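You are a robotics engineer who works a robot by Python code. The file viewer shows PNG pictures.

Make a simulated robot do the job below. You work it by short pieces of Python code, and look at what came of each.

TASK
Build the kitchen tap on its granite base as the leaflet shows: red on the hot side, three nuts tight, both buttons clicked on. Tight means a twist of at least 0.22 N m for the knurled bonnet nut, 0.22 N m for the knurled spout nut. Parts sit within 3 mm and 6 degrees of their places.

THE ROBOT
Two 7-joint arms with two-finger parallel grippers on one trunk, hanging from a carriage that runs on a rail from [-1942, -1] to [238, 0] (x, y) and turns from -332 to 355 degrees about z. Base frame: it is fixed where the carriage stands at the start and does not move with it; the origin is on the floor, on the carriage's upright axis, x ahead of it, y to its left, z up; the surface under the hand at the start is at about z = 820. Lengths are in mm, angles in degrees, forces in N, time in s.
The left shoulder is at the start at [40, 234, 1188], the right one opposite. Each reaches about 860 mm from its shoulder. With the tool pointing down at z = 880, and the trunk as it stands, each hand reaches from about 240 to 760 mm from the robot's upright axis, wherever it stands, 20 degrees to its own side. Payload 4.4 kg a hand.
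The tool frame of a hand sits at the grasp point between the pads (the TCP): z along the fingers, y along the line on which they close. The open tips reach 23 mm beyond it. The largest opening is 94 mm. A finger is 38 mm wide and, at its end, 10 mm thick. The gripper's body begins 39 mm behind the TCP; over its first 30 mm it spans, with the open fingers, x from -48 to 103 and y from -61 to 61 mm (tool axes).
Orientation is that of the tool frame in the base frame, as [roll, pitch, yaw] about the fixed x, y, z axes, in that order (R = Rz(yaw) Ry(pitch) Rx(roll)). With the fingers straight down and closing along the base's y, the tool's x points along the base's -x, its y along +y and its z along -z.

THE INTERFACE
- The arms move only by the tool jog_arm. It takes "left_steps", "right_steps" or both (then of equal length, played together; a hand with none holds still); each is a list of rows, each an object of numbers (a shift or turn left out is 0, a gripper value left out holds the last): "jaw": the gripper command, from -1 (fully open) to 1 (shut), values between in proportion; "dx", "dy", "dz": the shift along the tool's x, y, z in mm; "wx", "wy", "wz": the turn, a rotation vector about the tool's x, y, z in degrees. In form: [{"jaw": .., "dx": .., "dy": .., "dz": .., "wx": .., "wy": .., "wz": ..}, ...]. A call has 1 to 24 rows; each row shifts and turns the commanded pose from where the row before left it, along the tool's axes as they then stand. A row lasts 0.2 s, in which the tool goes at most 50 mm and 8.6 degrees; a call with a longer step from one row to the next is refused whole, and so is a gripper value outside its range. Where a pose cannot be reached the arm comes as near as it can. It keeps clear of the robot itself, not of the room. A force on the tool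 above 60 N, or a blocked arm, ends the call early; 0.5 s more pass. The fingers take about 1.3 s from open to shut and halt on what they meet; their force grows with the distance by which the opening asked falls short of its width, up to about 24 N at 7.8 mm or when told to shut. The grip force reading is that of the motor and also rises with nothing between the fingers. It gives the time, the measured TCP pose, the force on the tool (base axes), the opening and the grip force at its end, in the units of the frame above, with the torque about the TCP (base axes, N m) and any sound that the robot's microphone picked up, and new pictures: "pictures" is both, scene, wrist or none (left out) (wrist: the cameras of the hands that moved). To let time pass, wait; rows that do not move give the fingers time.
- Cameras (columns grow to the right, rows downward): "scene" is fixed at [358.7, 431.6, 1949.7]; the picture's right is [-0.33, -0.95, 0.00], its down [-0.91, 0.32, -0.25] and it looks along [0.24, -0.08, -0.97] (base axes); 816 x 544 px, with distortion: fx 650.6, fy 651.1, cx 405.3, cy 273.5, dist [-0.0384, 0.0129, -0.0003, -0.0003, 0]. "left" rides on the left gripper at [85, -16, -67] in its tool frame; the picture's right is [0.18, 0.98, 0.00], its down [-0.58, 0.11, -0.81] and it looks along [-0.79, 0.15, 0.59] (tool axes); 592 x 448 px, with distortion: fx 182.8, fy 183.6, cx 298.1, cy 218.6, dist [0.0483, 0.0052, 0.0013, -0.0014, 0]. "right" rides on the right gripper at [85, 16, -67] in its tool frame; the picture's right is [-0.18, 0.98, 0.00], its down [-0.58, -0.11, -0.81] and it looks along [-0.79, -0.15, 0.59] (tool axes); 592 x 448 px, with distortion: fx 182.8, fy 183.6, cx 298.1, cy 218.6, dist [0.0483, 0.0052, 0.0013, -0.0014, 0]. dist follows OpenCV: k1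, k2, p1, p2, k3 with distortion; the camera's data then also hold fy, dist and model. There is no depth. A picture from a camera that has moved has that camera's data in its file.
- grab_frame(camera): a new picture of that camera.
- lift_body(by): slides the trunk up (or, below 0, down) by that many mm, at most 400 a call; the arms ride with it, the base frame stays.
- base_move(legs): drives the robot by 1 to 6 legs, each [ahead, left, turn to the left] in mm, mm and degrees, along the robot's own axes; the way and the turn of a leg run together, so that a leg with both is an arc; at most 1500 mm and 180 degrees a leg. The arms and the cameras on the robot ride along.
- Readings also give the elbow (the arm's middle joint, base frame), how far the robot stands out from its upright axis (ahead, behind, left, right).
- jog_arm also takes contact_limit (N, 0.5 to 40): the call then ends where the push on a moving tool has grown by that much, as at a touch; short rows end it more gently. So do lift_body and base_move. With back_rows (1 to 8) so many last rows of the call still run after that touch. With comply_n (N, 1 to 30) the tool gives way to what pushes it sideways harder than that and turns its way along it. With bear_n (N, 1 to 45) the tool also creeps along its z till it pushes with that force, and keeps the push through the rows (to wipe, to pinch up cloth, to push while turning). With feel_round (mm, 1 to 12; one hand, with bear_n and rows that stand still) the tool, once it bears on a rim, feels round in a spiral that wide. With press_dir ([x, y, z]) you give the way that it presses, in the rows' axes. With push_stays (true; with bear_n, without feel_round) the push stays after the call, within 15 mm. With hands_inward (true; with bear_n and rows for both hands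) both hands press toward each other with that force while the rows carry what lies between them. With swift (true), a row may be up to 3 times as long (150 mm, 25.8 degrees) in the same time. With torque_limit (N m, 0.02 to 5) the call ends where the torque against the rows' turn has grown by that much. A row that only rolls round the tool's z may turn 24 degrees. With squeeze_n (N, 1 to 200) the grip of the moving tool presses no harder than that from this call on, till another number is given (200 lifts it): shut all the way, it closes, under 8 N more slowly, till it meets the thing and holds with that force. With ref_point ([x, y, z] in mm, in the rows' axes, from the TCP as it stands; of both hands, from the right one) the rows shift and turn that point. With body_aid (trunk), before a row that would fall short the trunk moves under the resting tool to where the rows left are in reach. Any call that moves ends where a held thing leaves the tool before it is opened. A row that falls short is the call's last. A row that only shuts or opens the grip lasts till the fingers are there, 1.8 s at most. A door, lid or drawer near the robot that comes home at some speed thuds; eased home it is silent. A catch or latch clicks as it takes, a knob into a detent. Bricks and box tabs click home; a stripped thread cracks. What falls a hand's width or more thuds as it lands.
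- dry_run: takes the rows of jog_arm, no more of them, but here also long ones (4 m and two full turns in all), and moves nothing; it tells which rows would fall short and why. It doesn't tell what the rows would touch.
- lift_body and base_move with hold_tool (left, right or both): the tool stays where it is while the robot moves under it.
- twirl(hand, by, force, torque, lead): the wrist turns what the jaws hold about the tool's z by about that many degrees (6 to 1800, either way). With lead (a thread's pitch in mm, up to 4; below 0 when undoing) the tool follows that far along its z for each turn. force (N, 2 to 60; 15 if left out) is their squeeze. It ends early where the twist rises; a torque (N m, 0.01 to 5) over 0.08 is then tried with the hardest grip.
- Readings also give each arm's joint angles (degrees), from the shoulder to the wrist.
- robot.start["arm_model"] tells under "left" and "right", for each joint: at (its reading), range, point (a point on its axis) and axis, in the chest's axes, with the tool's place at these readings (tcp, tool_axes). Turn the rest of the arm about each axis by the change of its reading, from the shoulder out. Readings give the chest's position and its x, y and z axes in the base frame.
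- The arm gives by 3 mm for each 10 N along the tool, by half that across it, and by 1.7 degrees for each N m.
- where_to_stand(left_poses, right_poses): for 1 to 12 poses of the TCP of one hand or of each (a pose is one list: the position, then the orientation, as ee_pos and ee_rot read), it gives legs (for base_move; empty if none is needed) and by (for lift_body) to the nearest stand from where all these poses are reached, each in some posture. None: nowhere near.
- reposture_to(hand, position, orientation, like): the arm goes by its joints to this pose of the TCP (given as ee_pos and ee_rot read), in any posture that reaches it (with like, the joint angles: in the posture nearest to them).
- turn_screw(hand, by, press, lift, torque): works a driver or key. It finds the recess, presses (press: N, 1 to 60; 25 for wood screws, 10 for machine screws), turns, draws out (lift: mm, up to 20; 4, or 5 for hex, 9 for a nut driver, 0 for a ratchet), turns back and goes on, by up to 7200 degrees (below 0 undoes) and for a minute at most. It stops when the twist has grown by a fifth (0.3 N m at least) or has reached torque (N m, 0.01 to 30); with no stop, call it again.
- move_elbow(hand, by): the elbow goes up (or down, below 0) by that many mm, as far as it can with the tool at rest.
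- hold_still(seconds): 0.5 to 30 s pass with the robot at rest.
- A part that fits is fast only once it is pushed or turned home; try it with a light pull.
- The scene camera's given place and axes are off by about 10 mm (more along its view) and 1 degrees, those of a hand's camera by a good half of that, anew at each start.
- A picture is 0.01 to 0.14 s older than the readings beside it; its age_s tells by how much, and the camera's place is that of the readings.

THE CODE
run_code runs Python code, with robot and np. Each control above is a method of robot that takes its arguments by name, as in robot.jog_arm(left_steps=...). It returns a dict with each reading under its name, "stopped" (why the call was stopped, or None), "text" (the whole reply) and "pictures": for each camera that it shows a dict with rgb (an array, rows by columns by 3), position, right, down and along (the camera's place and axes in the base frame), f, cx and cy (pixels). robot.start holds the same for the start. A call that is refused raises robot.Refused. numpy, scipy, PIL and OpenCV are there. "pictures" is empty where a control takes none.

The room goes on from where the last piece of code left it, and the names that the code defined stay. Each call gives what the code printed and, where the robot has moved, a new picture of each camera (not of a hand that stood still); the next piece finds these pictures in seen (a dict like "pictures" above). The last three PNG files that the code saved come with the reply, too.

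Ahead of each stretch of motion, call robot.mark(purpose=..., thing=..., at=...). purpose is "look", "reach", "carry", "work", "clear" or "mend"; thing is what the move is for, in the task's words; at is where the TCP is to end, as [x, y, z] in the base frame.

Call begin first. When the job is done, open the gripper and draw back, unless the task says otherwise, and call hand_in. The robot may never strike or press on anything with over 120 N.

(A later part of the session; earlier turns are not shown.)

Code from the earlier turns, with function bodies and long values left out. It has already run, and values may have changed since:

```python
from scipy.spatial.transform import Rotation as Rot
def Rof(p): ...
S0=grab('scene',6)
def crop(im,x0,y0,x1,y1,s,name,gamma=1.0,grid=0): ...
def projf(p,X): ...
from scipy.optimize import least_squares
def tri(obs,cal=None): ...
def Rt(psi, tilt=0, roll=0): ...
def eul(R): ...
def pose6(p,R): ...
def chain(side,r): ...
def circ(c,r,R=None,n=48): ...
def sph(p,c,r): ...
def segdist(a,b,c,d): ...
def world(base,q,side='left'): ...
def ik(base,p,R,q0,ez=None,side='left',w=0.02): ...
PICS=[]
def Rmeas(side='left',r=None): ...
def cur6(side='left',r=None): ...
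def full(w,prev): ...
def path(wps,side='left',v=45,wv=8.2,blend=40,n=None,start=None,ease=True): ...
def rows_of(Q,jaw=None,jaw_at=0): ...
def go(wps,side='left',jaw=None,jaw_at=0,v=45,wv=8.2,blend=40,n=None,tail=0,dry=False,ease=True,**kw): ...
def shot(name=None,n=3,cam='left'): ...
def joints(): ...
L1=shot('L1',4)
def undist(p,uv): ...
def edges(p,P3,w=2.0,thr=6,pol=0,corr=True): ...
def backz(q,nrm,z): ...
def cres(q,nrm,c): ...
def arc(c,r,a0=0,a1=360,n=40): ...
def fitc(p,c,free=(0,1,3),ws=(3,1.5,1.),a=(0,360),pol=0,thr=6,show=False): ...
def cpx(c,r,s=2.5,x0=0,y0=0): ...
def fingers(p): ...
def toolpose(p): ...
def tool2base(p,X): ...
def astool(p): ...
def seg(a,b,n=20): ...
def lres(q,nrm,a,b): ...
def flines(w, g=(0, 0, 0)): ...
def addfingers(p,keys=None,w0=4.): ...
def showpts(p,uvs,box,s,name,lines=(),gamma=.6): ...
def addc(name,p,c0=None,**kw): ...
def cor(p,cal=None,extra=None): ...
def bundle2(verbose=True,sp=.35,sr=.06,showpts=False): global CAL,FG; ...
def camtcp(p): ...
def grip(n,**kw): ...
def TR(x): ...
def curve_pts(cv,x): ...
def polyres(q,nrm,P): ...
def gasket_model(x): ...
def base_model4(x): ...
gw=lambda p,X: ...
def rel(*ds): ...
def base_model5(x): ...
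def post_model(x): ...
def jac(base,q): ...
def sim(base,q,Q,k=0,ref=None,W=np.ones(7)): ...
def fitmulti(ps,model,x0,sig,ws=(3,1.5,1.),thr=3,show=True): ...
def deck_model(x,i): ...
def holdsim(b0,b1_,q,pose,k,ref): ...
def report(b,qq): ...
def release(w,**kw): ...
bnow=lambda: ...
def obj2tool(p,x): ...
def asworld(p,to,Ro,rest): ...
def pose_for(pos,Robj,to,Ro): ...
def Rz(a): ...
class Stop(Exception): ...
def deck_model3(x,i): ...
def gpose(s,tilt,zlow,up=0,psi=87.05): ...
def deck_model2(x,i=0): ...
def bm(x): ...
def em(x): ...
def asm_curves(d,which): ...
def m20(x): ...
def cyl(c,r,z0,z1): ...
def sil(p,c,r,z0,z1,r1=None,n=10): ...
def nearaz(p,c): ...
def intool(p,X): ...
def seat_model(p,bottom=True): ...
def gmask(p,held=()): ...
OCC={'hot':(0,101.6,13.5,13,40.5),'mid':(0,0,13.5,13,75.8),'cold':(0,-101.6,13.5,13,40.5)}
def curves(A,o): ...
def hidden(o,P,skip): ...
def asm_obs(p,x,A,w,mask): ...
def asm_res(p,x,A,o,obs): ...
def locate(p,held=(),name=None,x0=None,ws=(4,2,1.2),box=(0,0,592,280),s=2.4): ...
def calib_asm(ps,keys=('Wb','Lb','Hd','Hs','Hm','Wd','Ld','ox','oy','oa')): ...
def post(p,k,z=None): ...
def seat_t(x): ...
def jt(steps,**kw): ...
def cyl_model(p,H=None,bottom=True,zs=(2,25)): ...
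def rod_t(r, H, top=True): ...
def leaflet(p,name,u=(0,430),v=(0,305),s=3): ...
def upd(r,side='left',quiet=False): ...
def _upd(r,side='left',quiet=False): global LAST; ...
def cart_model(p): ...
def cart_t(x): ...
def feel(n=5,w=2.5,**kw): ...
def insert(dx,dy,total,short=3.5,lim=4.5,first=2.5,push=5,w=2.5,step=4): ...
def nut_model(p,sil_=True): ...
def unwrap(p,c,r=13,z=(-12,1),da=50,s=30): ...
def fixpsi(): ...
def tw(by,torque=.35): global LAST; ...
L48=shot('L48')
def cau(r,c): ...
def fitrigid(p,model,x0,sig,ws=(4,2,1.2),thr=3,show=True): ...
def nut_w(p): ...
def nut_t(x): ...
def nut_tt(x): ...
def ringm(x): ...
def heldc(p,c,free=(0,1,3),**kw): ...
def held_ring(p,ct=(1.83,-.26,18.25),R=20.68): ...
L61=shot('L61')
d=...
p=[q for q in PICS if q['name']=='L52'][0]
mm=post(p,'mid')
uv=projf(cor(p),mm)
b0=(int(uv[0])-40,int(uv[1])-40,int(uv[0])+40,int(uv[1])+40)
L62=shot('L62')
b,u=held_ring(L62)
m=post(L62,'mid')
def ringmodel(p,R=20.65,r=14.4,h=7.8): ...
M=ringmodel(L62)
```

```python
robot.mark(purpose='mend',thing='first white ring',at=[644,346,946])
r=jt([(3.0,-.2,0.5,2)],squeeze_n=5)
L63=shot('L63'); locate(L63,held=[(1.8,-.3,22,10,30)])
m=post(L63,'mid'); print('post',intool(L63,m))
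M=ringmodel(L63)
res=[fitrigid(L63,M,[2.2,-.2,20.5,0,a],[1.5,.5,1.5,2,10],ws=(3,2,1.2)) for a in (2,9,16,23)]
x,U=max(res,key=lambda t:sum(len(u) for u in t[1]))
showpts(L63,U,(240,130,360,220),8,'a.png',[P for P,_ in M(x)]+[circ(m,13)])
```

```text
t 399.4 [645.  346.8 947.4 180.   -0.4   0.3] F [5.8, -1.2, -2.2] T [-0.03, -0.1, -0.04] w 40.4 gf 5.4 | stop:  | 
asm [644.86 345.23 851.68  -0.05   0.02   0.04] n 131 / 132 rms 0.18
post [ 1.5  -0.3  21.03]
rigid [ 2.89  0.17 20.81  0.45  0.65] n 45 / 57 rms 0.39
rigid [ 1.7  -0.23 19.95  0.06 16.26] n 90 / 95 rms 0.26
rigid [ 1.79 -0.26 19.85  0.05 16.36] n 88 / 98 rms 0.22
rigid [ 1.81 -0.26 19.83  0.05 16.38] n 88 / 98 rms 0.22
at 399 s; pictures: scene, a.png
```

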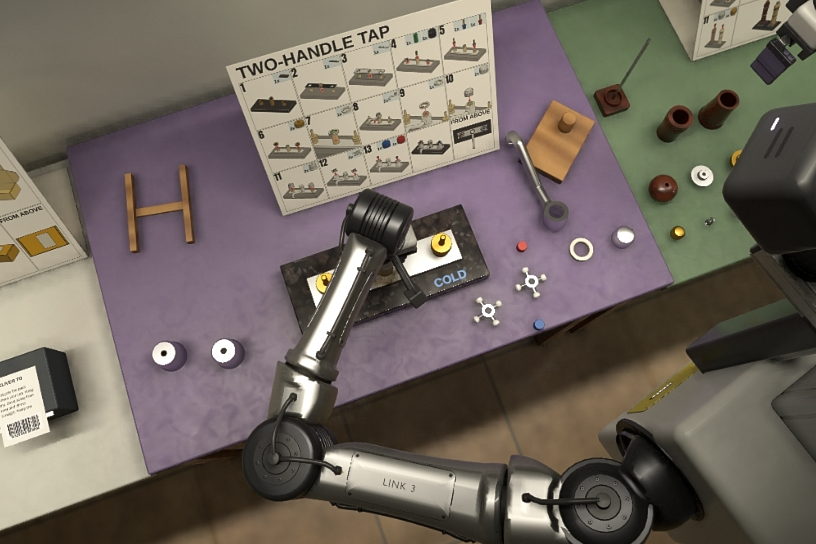

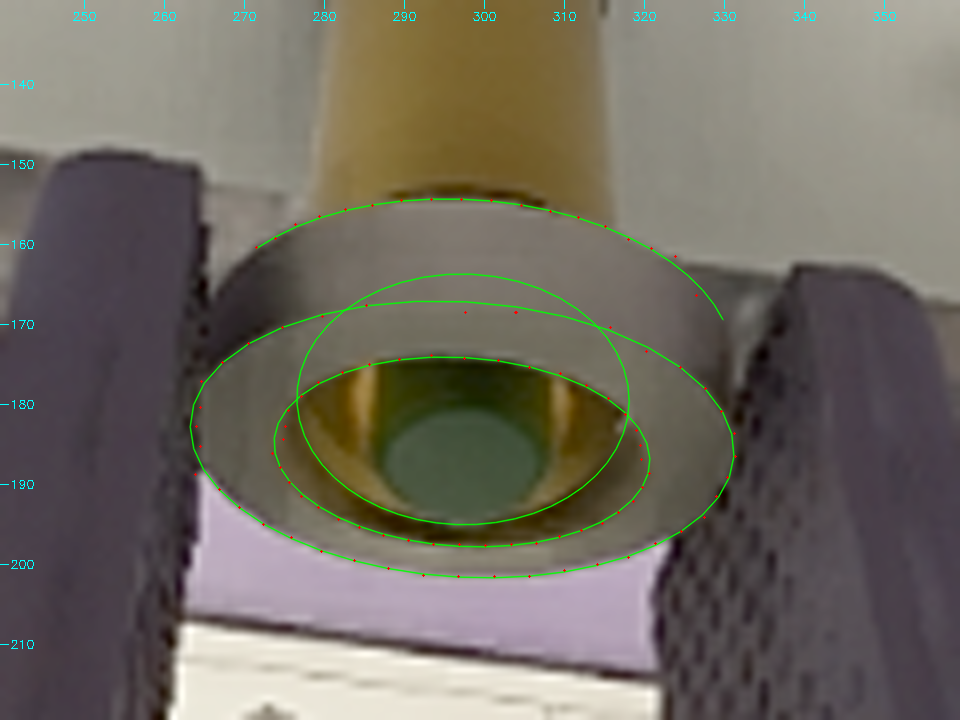

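```python
r=jt([(0.6,0,2,1),(0,0,6,2)],contact_limit=8)
def ringcheck(name,x0=(1.8,-.2,20),angs=(-6,2,9,16,23),held=[(1.8,-.3,22,10,30)]):
    p=shot(name); locate(p,held=held)
    m=post(p,'mid'); print('post',intool(p,m))
    M=ringmodel(p)
    res=[fitrigid(p,M,list(x0)+[0,a],[1.5,.5,1.5,2,10],ws=(3,2,1.2),show=False) for a in angs]
    x,U=max(res,key=lambda t:sum(len(u) for u in t[1])); print('ring',x,[sum(len(u) for u in t[1]) for t in res])
    showpts(p,U,(240,130,360,230),8,'a.png',[P for P,_ in M(x)]+[circ(m,13)])
    return p,x
L64,x=ringcheck('L64')
```

```text
t 400.4 [642.8 346.5 941.1 180.1  -0.3   0.3] F [2.2, -1.3, 0.4] T [-0.05, -0.05, -0.01] w 40.4 gf 5.5 | stop:  | 
asm [642.85 345.73 850.46  -0.05  -0.01  -0.01] n 120 / 120 rms 0.18
post [-0.52 -0.47 13.5 ]
ring [ 1.08 -0.14 19.58 -0.15  3.14] [60, 93, 93, 81, 57]
at 400 s; pictures: scene, left, a.png
```

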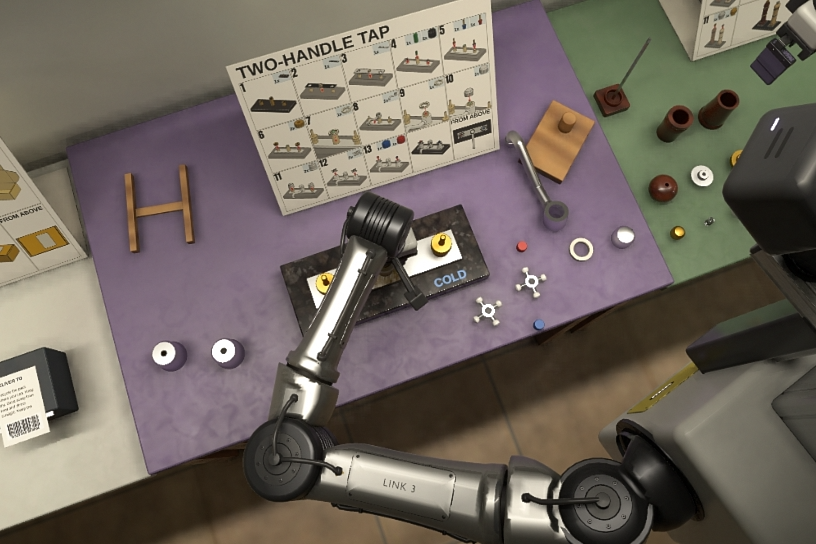

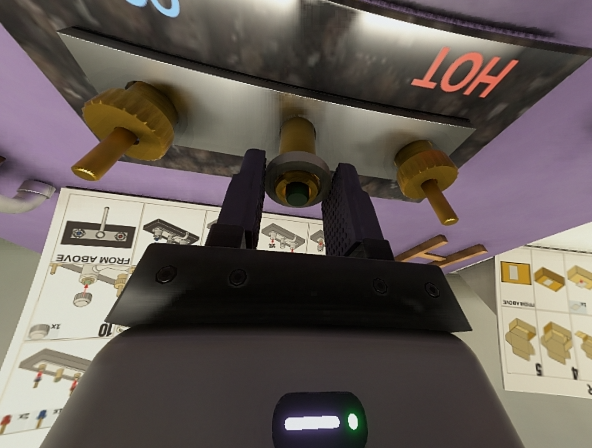

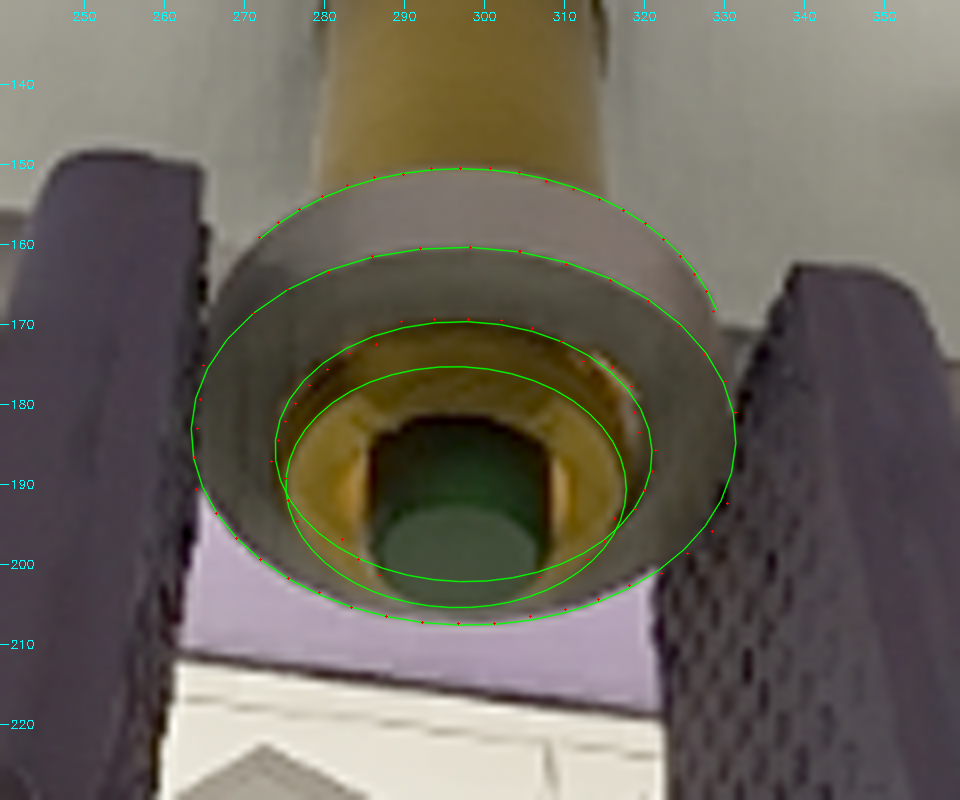

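```python
robot.mark(purpose='carry',thing='first white ring',at=[644,346,896])
r=jt([(-1.2,-.3,10,2),(0,0,34.5,5)],contact_limit=6)
L65,x=ringcheck('L65',angs=(-4,3,9))
```

```text
t 402.6 [642.2 345.6 893.6 180.   -0.2   0.3] F [-0.9, 0.4, -0.4] T [-0.03, 0.01, -0.01] w 40.4 gf 4.6 | stop:  | 
asm [642.28 344.18 850.93   0.02  -0.01   0.1 ] n 95 / 95 rms 0.17
post [  0.08  -1.07 -33.1 ]
ring [ 1.1  -0.12 19.32 -1.12  2.39] [71, 71, 71]
at 403 s; pictures: scene, left, a.png
```

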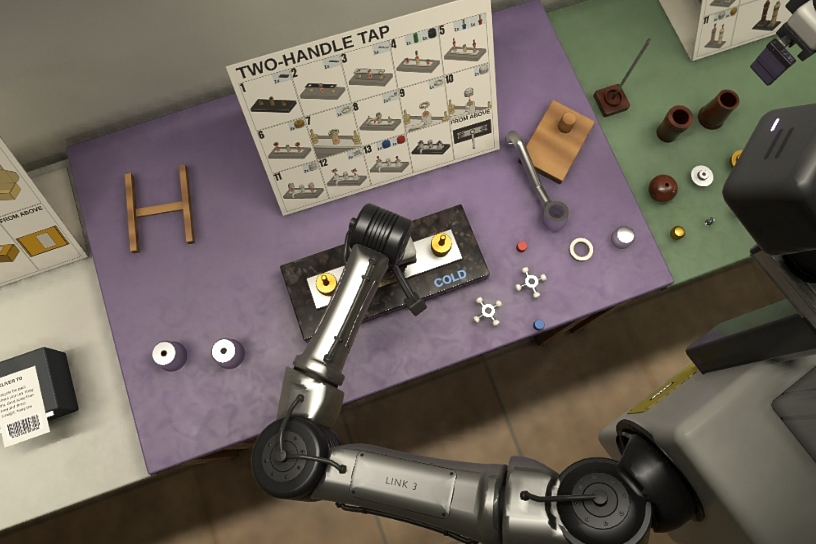

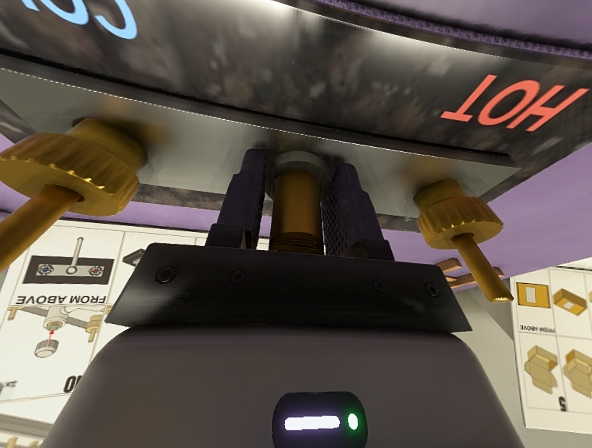

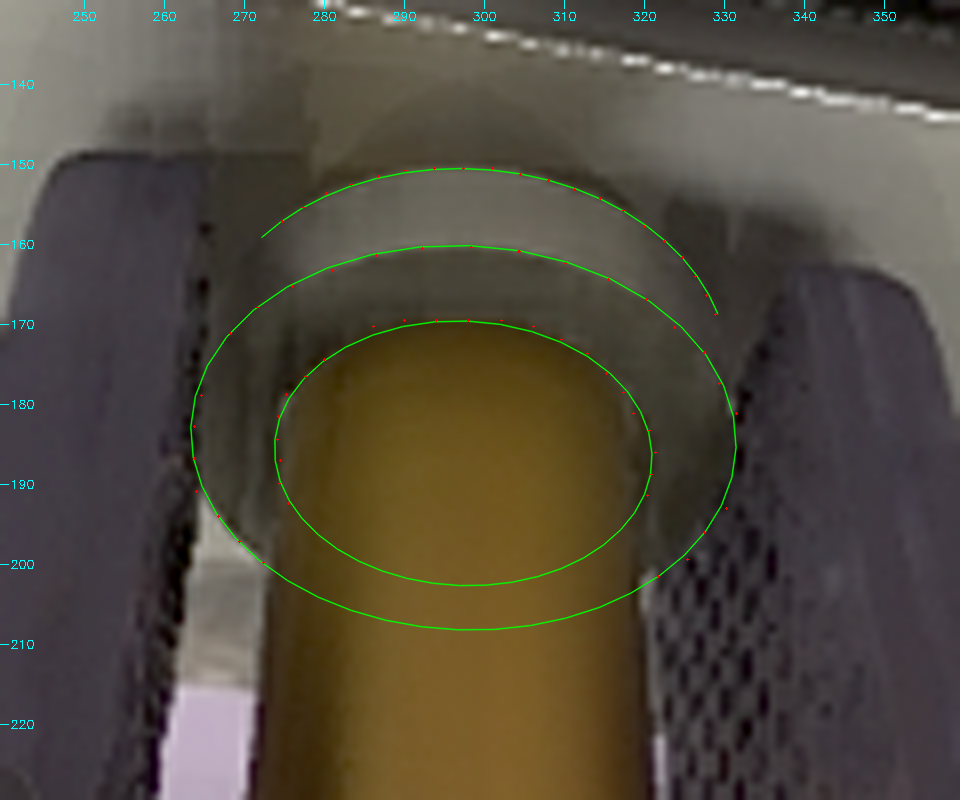

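```python
robot.mark(purpose='clear',thing='first white ring',at=[642,345,894])
release(50)
L66=shot('L66')
crop(L66,220,110,380,250,6,'a.png',.7)
crop(S0,480,110,660,280,6,'b.png',.8)
hub=np.array([640.7,23.8,845])
for p in PICS:
    if p['cam']=='left':
        q=cor(p); v=(hub-q['position'])@Rof(q)
        if v[2]>0:
            uv=projf(q,hub)
            if 0<uv[0]<592 and 0<uv[1]<448: print(p['name'],uv.round(),np.linalg.norm(v).round(), projf(q,np.array([810,50,830.])).round())
```

```text
t 403.3 [645.1 345.7 894.7 180.   -0.2   0.3] F [-0.8, 1.0, 0.2] T [-0.03, -0.01, -0.01] w 50.3 gf 0.0 | stop:  | 
L1 [64. 24.] 508.0 [173. 138.]
L7 [244. 280.] 714.0 [293. 274.]
L8 [158. 344.] 718.0 [225. 332.]
L9 [151. 353.] 708.0 [220. 340.]
L10 [156. 348.] 710.0 [223. 336.]
L11 [175. 332.] 703.0 [238. 321.]
L12 [211. 296.] 682.0 [265. 274.]
L13 [186. 323.] 699.0 [247. 315.]
L14 [188. 327.] 697.0 [249. 318.]
L15 [270. 255.] 394.0 [350. 250.]
L16 [272. 261.] 393.0 [352. 255.]
L17 [272. 261.] 394.0 [353. 255.]
L18 [271. 275.] 380.0 [356. 268.]
L19 [269. 294.] 369.0 [360. 286.]
L20 [ 76. 188.] 449.0 [188. 232.]
L48 [362. 253.] 322.0 [505. 202.]
L56 [101. 266.] 493.0 [204. 277.]
at 403 s; pictures: scene, left, a.png, b.png
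```

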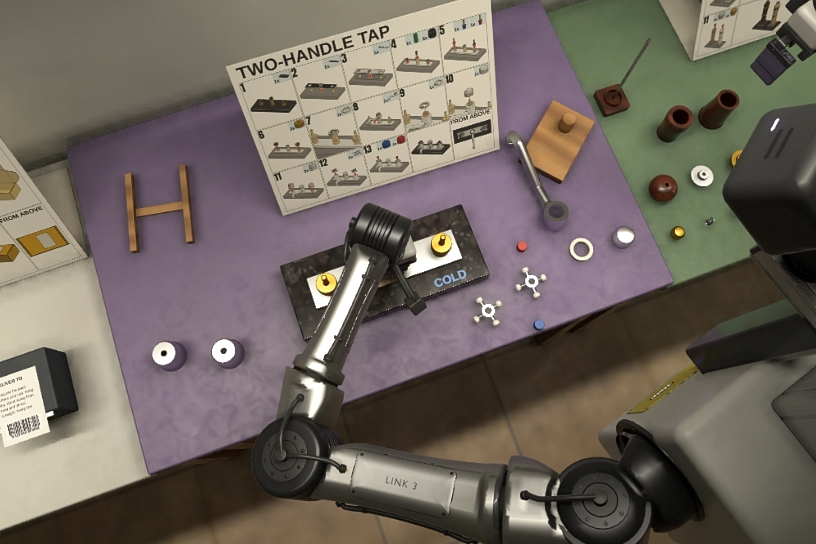

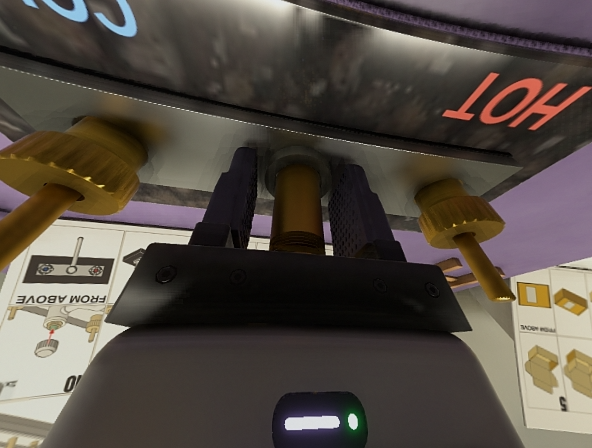

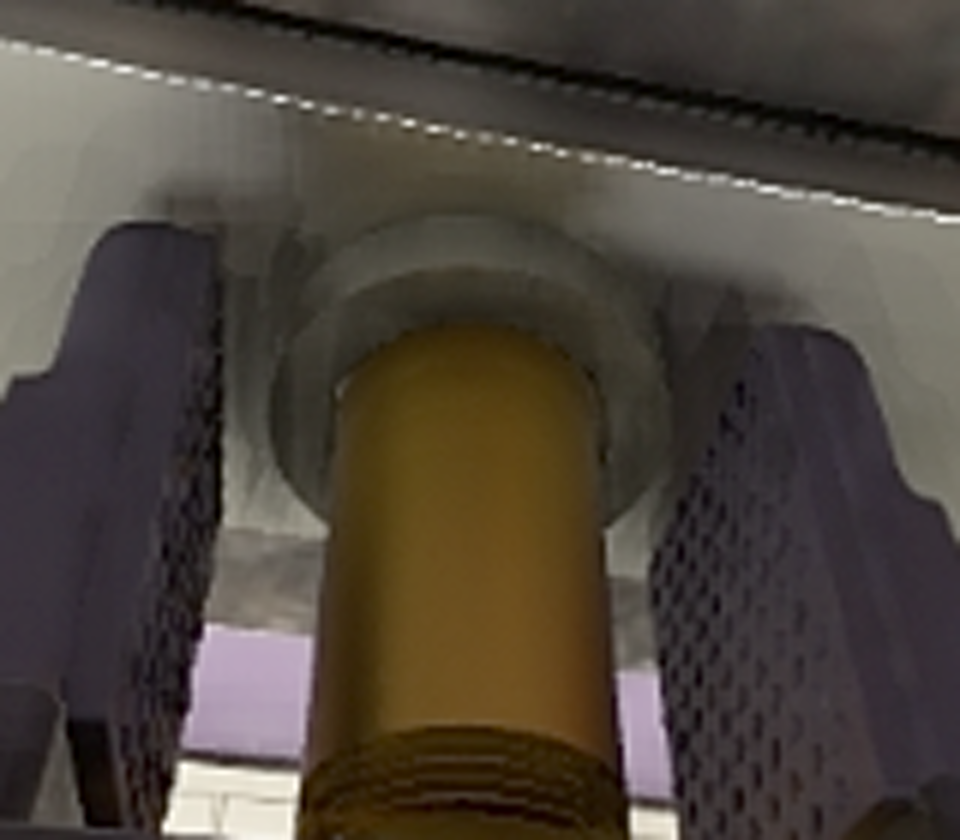

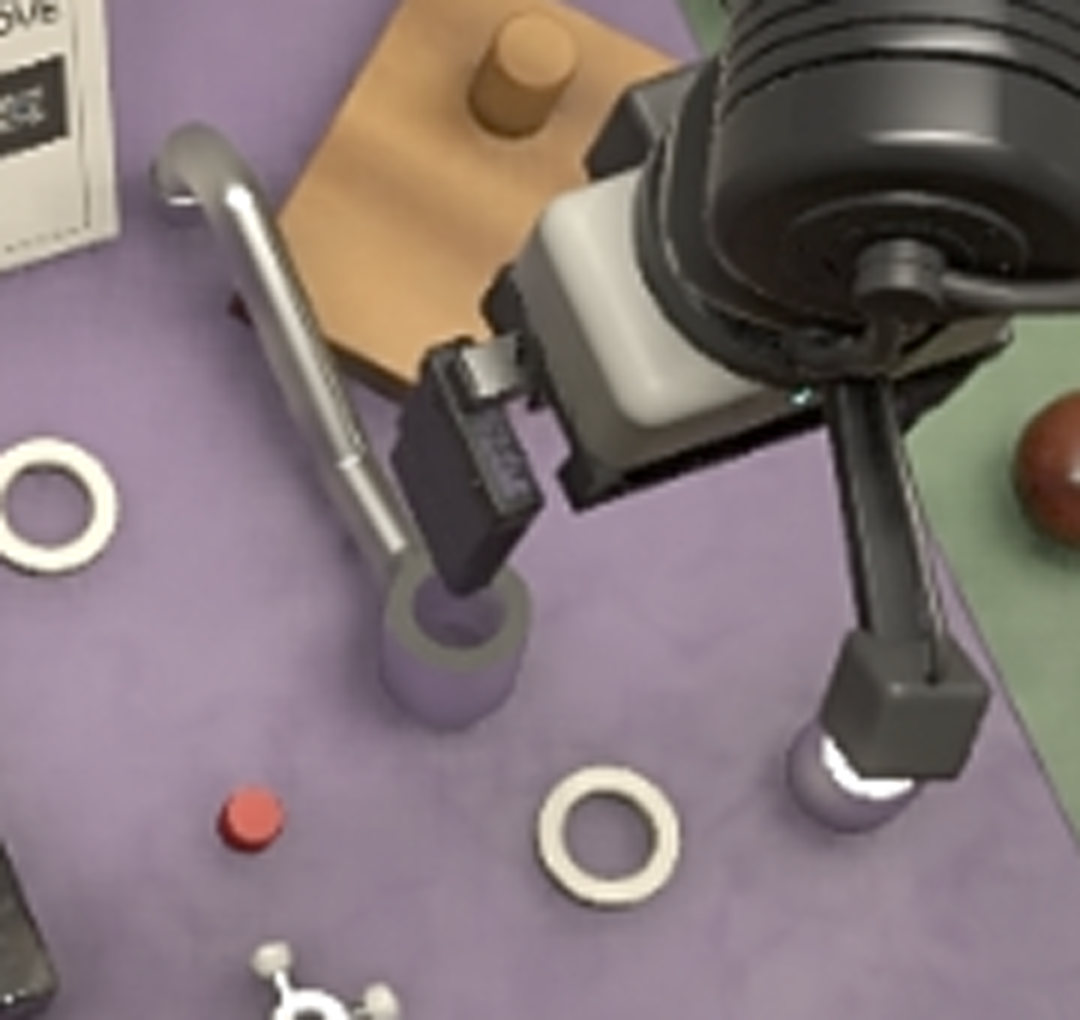

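```python
S67=shot('S67',n=5,cam='scene')
crop(S67,480,110,660,280,6,'a.png',.8)
crop(L48,330,150,560,290,5,'b.png',.7)
crop(L1,20,0,220,170,5,'c.png',.8)
```

```text
at 403 s; pictures: a.png, b.png, c.png
```

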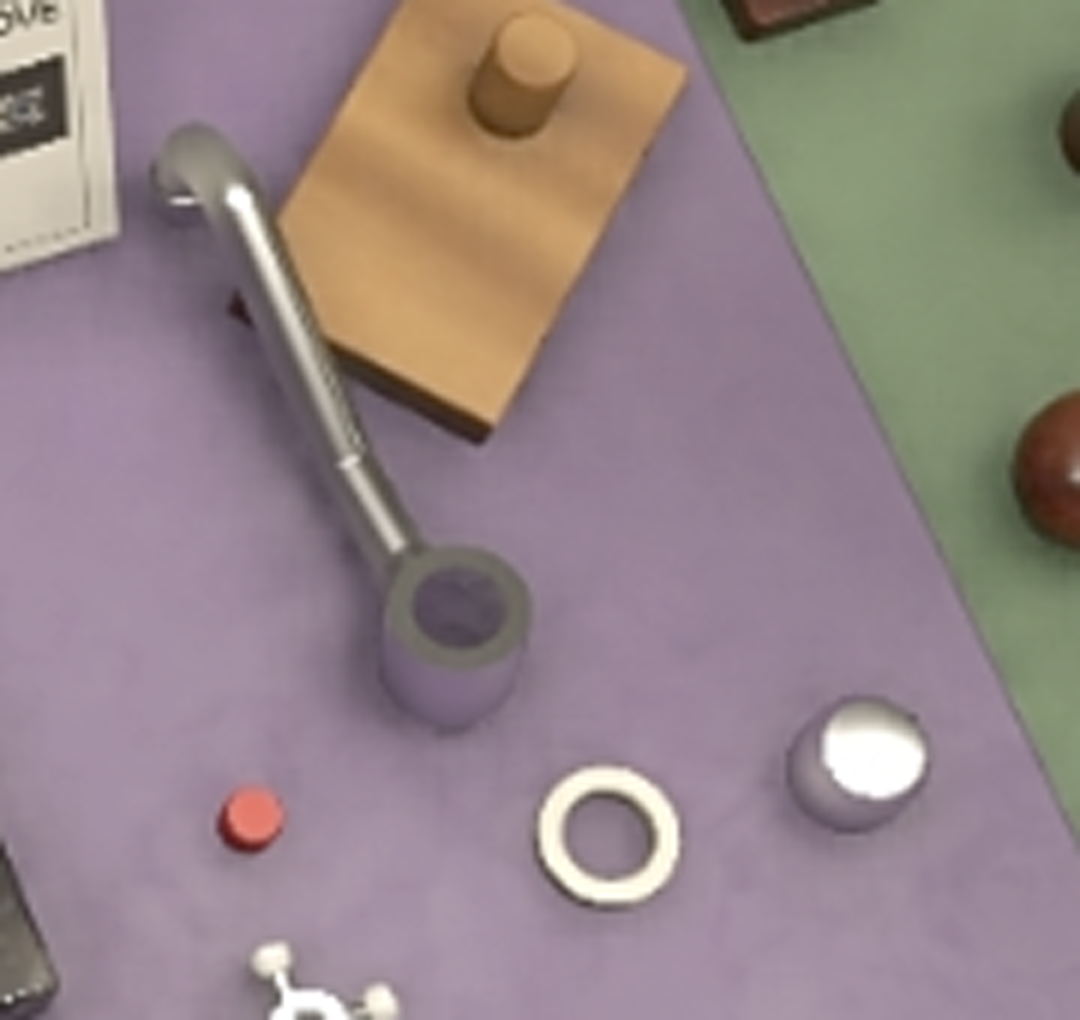

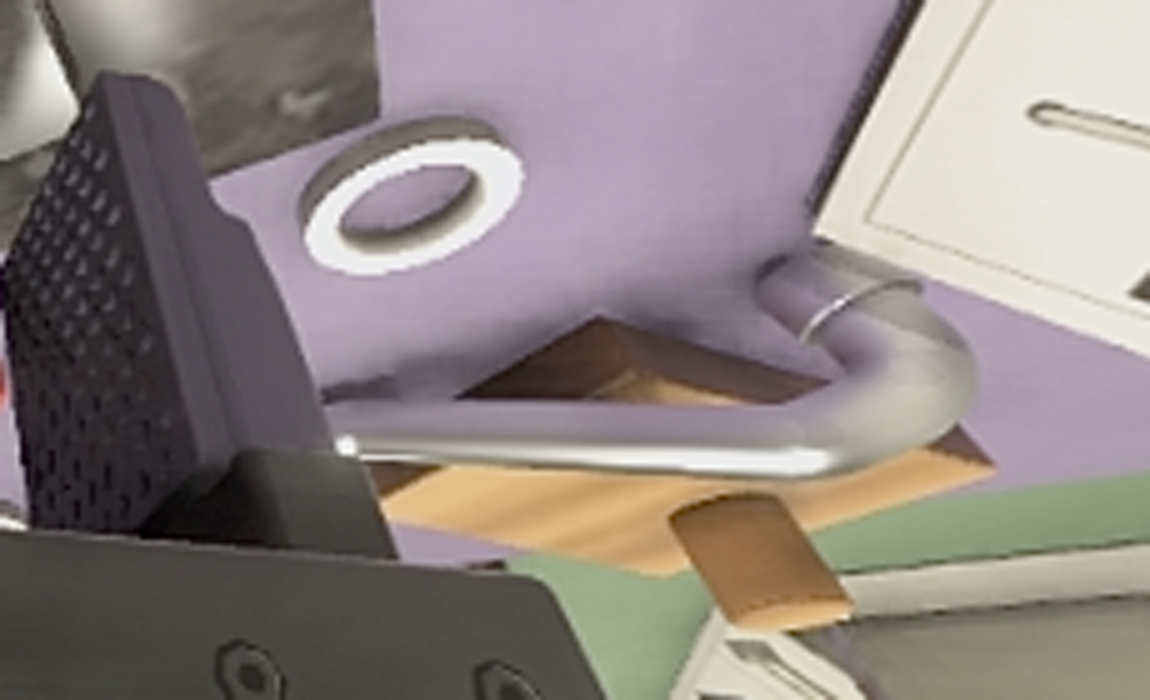

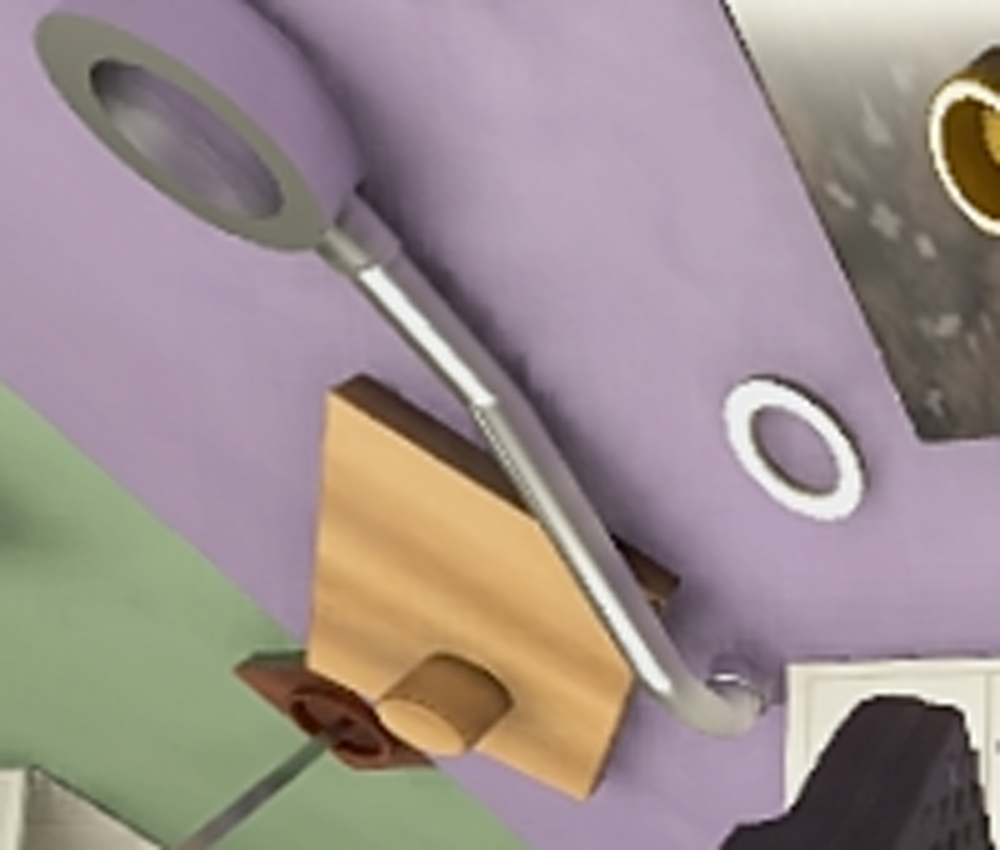

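```python
S=lambda x,y:(480+x/6-.5+.083,110+y/6-.5+.083)
A=lambda x,y:(20+x/5-.4,0+y/5-.4)
B=lambda x,y:(330+x/5-.4,150+y/5-.4)
for nm,obs in {'hubtop':[(S67,S(457,606)),(L1,A(192,140))],'kink':[(S67,S(350,465)),(L1,A(495,402)),(L48,B(335,432))],'aer':[(S67,S(184,178)),(L1,A(738,692)),(L48,B(862,312))],'lf':[(S67,S(118,236)),(L1,A(787,664)),(L48,B(812,232))],'board':[(S67,S(232,312)),(L1,A(670,612)),(L48,B(600,318))]}.items():
    try: print(nm,tri([(cor(p),uv) for p,uv in obs]))
    except Exception as e: print(e)
```

```text
hubtop [652.81 -24.1  800.49]
kink [701.95   6.35 821.16]
aer [812.15  17.39 823.19]
lf [805.43  40.37 811.59]
board [772.68  12.14 809.93]
at 403 s; pictures: none, as the robot has not moved
```

```python
for nm,obs in {'hubtop':[(S67,S(457,606)),(L1,A(192,140))],'kink':[(S67,S(350,465)),(L1,A(495,402)),(L48,B(335,432))],'aer':[(S67,S(184,178)),(L1,A(738,692)),(L48,B(862,312))],'lf':[(S67,S(118,236)),(L1,A(787,664)),(L48,B(812,232))],'board':[(S67,S(232,312)),(L1,A(670,612)),(L48,B(600,318))]}.items():
    print(nm,tri(obs))
```

```text
hubtop [642.63  22.91 857.06]
kink [700.62  28.4  833.2 ]
aer [806.78  39.91 835.39]
lf [799.51  63.12 825.54]
board [768.27  35.63 823.71]
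at 403 s; pictures: none, as the robot has not moved
```

```python
OCC['ring']=(0,0,21,13,23)
robot.mark(purpose='reach',thing='spout',at=[641,23.5,856])
wps=[(644.5,345.3,985,180),(641,150,975,184),(641,23.5,940,186),(641,23.5,895,186)]
go(wps,jaw=64,jaw_at=3,blend=[22,60,30],v=40,dry=True)
go(wps,jaw=64,jaw_at=3,blend=[22,60,30],v=40); joints()
L68=shot('L68')
c,u=fitc(L68,[641,23.5,860.5,22],ws=(6,3,1.5,1),thr=3,show=True); c2,u2=fitc(L68,[c[0],c[1],860.5,14],ws=(3,1.5,1),thr=3,show=True)
showpts(L68,[u,u2],(200,60,400,260),5,'a.png',[circ(c[:3],c[3]),circ(c2[:3],c2[3])])
print(intool(L68,c[:3]))
```

```text
13 rows: every row is in reach
t 406.4 [639.3  25.4 894.1 186.1   0.3   0. ] F [-0.1, -0.2, -0.3] T [-0.01, 0.03, -0.03] w 64.3 gf 0.0 | stop:  | 
[67.1, 6.4, -86.7, 100.8, 68.0, -94.7, 84.0] elbow [546.6, 336.2, 1039.6] chest [234.2, 0.1, 1186.4] [237.6, -1.2, 14.8]
fit [639.86  23.76 860.5   19.52] n 17 / 27 rms 0.35
fit [641.1   23.81 860.5   14.29] n 27 / 32 rms 0.35
[-0.6  -0.22 34.51]
at 406 s; pictures: scene, left, a.png
```

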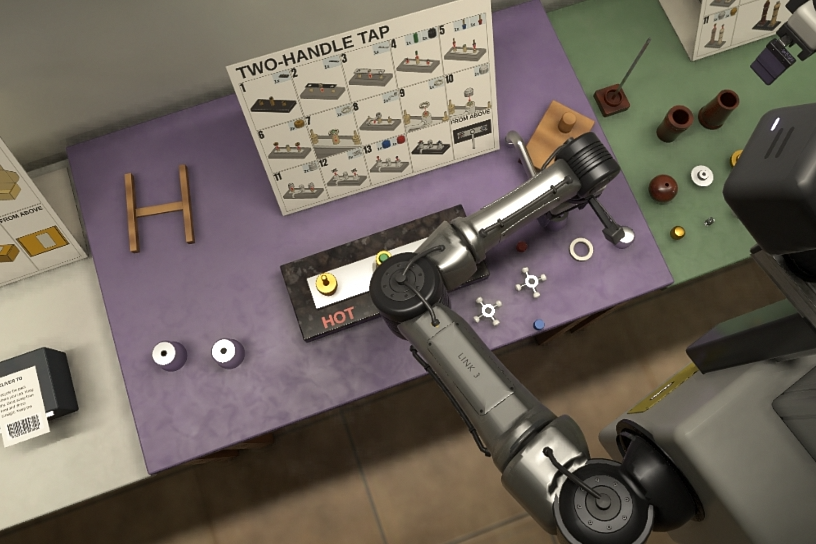

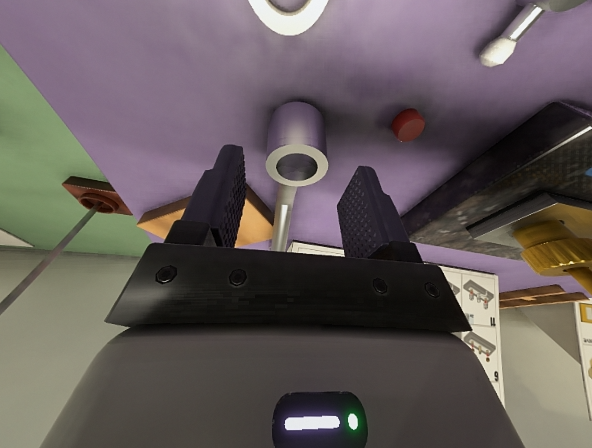

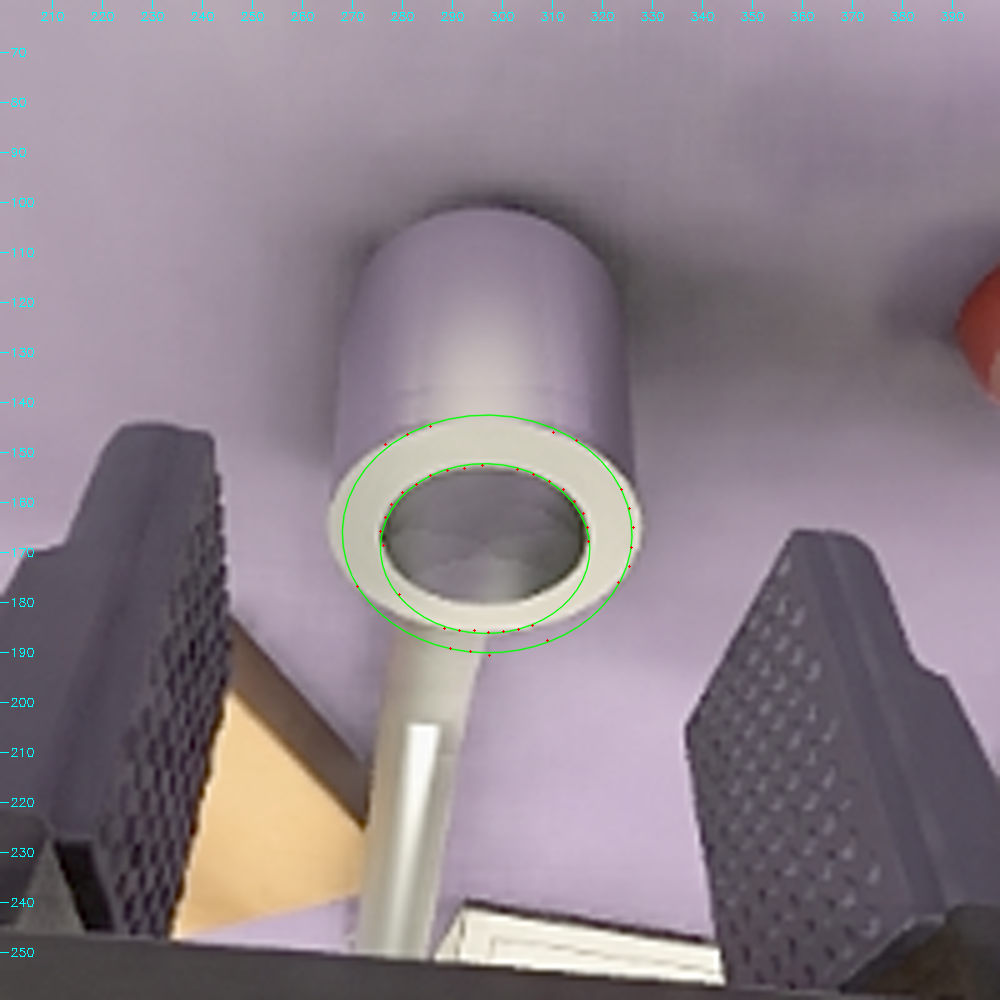

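```python
def hubmodel(p,dims=None):
    def model(x):
        R,r,h=x[5:8] if dims is None else dims
        Rm=Rot.from_euler('xy',x[3:5],degrees=True).as_matrix()
        f=lambda P: tool2base(p,P@Rm.T+x[:3])
        cam=Rm.T@(intool(p,cor(p)['position'])-x[:3]); az=np.degrees(np.arctan2(cam[1],cam[0])); b=np.degrees(np.arccos(R/np.hypot(*cam[:2])))
        out=[(f(arc([0,0,0],R)),0),(f(arc([0,0,0],r)),0),(f(arc([0,0,h],R,az-60,az+60,20)),0)]
        for s in (1,-1):
            a=np.radians(az+s*b); out.append((f(seg([R*np.cos(a),R*np.sin(a),3],[R*np.cos(a),R*np.sin(a),h-3],12)),0))
        return out
    return model
M=hubmodel(L68)
res=[fitrigid(L68,M,[-.6,-.5,34.5,0,a,21,14.2,40],[3,1.5,1.5,2,10,.3,1,5],ws=(4,3,2,1.2)) for a in (6,10,14)]
x,U=res[1]
showpts(L68,U,(240,80,360,210),7,'a.png',[P for P,_ in M(x)])
print(tool2base(L68,x[:3]))
Rm=Rot.from_euler('xy',x[3:5],degrees=True).as_matrix(); print('lowest',tool2base(L68,np.array([-x[5],0,x[7]])@Rm.T+x[:3]))
showpts(S67,[],(530,185,585,240),16,'b.png',[P for P,_ in M(x)[:2]]+[tool2base(L68,arc([0,0,x[7]],x[5])@Rm.T+x[:3])])
```

```text
rigid [-0.08 -0.66 35.13  2.01 11.08 20.94 13.95 36.06] n 123 / 125 rms 0.17
rigid [-0.08 -0.66 35.13  2.01 11.09 20.94 13.95 36.05] n 123 / 125 rms 0.17
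rigid [-0.07 -0.66 35.13  2.01 11.1  20.94 13.95 36.04] n 123 / 125 rms 0.17
[639.38  23.28 859.88]
lowest [652.78  23.42 820.4 ]
at 406 s; pictures: a.png, b.png
```

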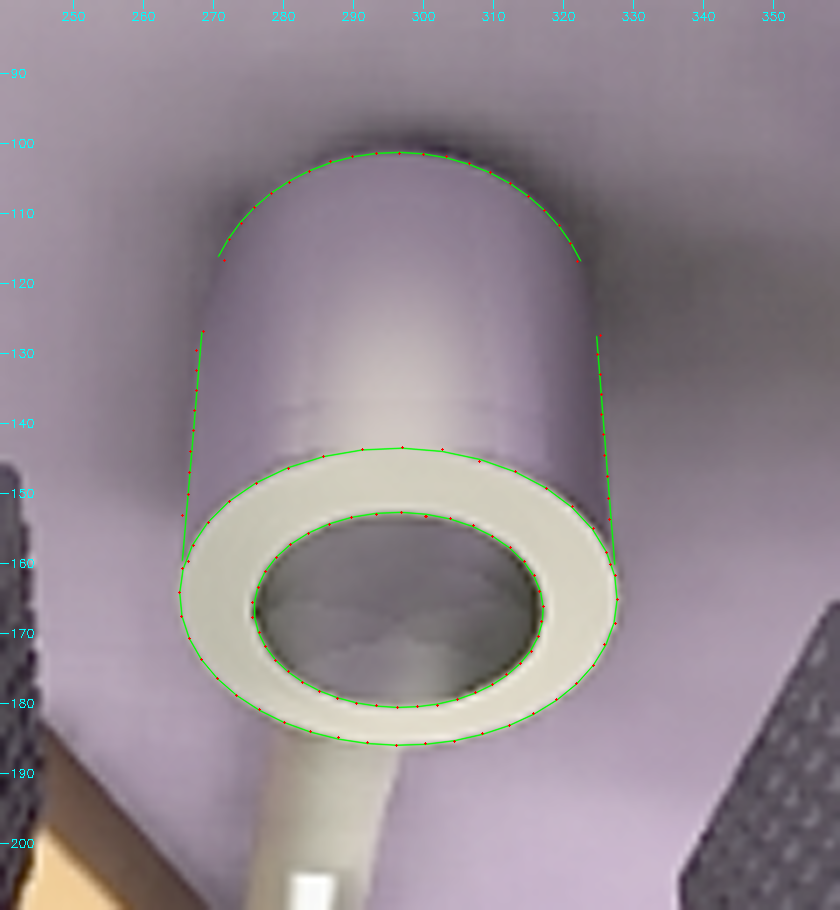

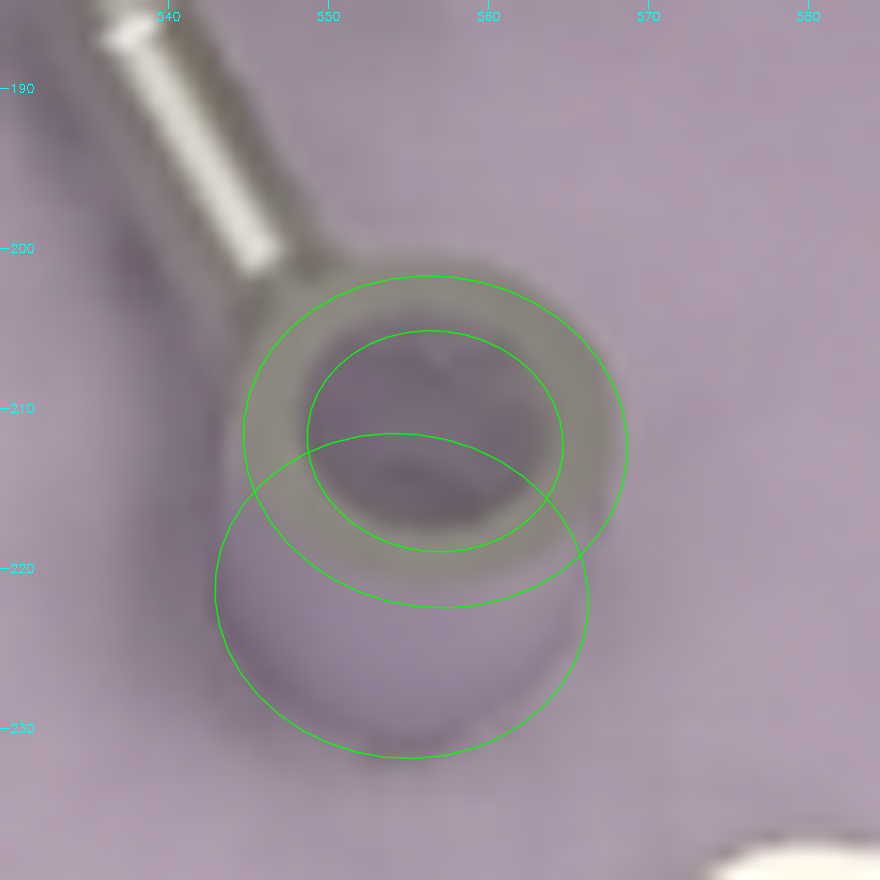

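```python
def target_in_tool(t,Rm,base=None):
    c=cur6() if base is None else np.array(base,float); R0=Rt(*c[3:]); R1=R0@Rm
    s=least_squares(lambda a:Rot.from_matrix(Rt(*a).T@R1).as_rotvec(),c[3:]); return np.r_[c[:3]+R0@np.array(t,float),s.x]
xh=x.copy(); Rm=Rot.from_euler('xy',xh[3:5],degrees=True).as_matrix()
# arm azimuth in the hub frame
arm=lambda az,z,y=0:[tool2base(L68,seg([-25*np.cos(az),-25*np.sin(az)+s,z],[-70*np.cos(az),-70*np.sin(az)+s,z],10)@Rm.T+xh[:3]) for s in(-8,8)]
showpts(L68,[],(240,150,340,260),8,'a.png',arm(0,20))
T=target_in_tool(xh[:3]+Rm@[0,0,8],Rm); print(T)
go([T],dry=True,v=20)
```

```text
[637.72  24.29 851.13 186.5   11.4    1.97]
4 rows: every row is in reach
at 406 s; pictures: scene, a.png
```

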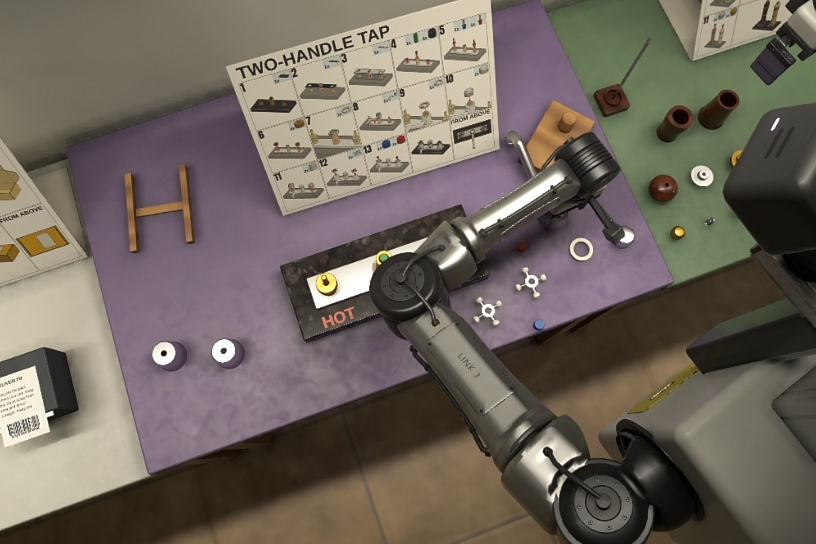

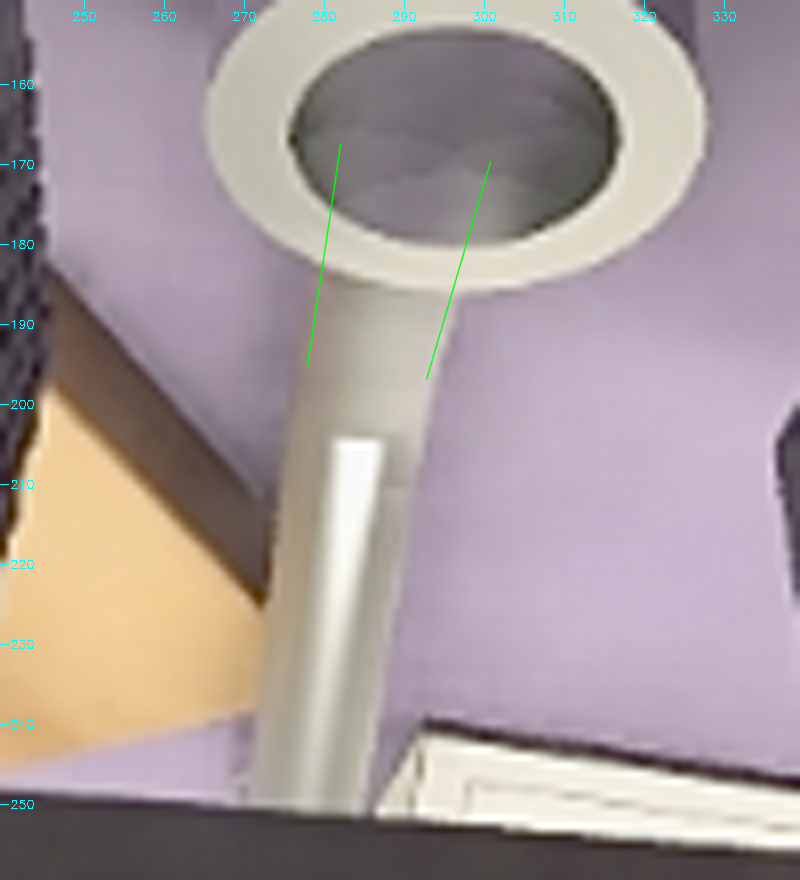

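```python
go([T],v=18)
L69=shot('L69'); HD=(20.9,13.9,36.)
M=hubmodel(L69,HD)
x,U=fitrigid(L69,M,[0,0,-8,0,0],[3,2,2,2,3],ws=(5,3,2,1.2))
showpts(L69,U,(220,120,380,260),6,'a.png',[P for P,_ in M(x)])
```

```text
t 407.4 [637.7   22.5  851.4  186.77  11.31   1.86] F [-0.2, 0.7, 0.8] T [-0.02, 0.06, 0.01] w 64.3 gf 0.0 | stop:  | 
rigid [ 0.27  0.62 -8.07  0.17  0.29] n 125 / 126 rms 0.17
at 407 s; pictures: scene, left, a.png
```

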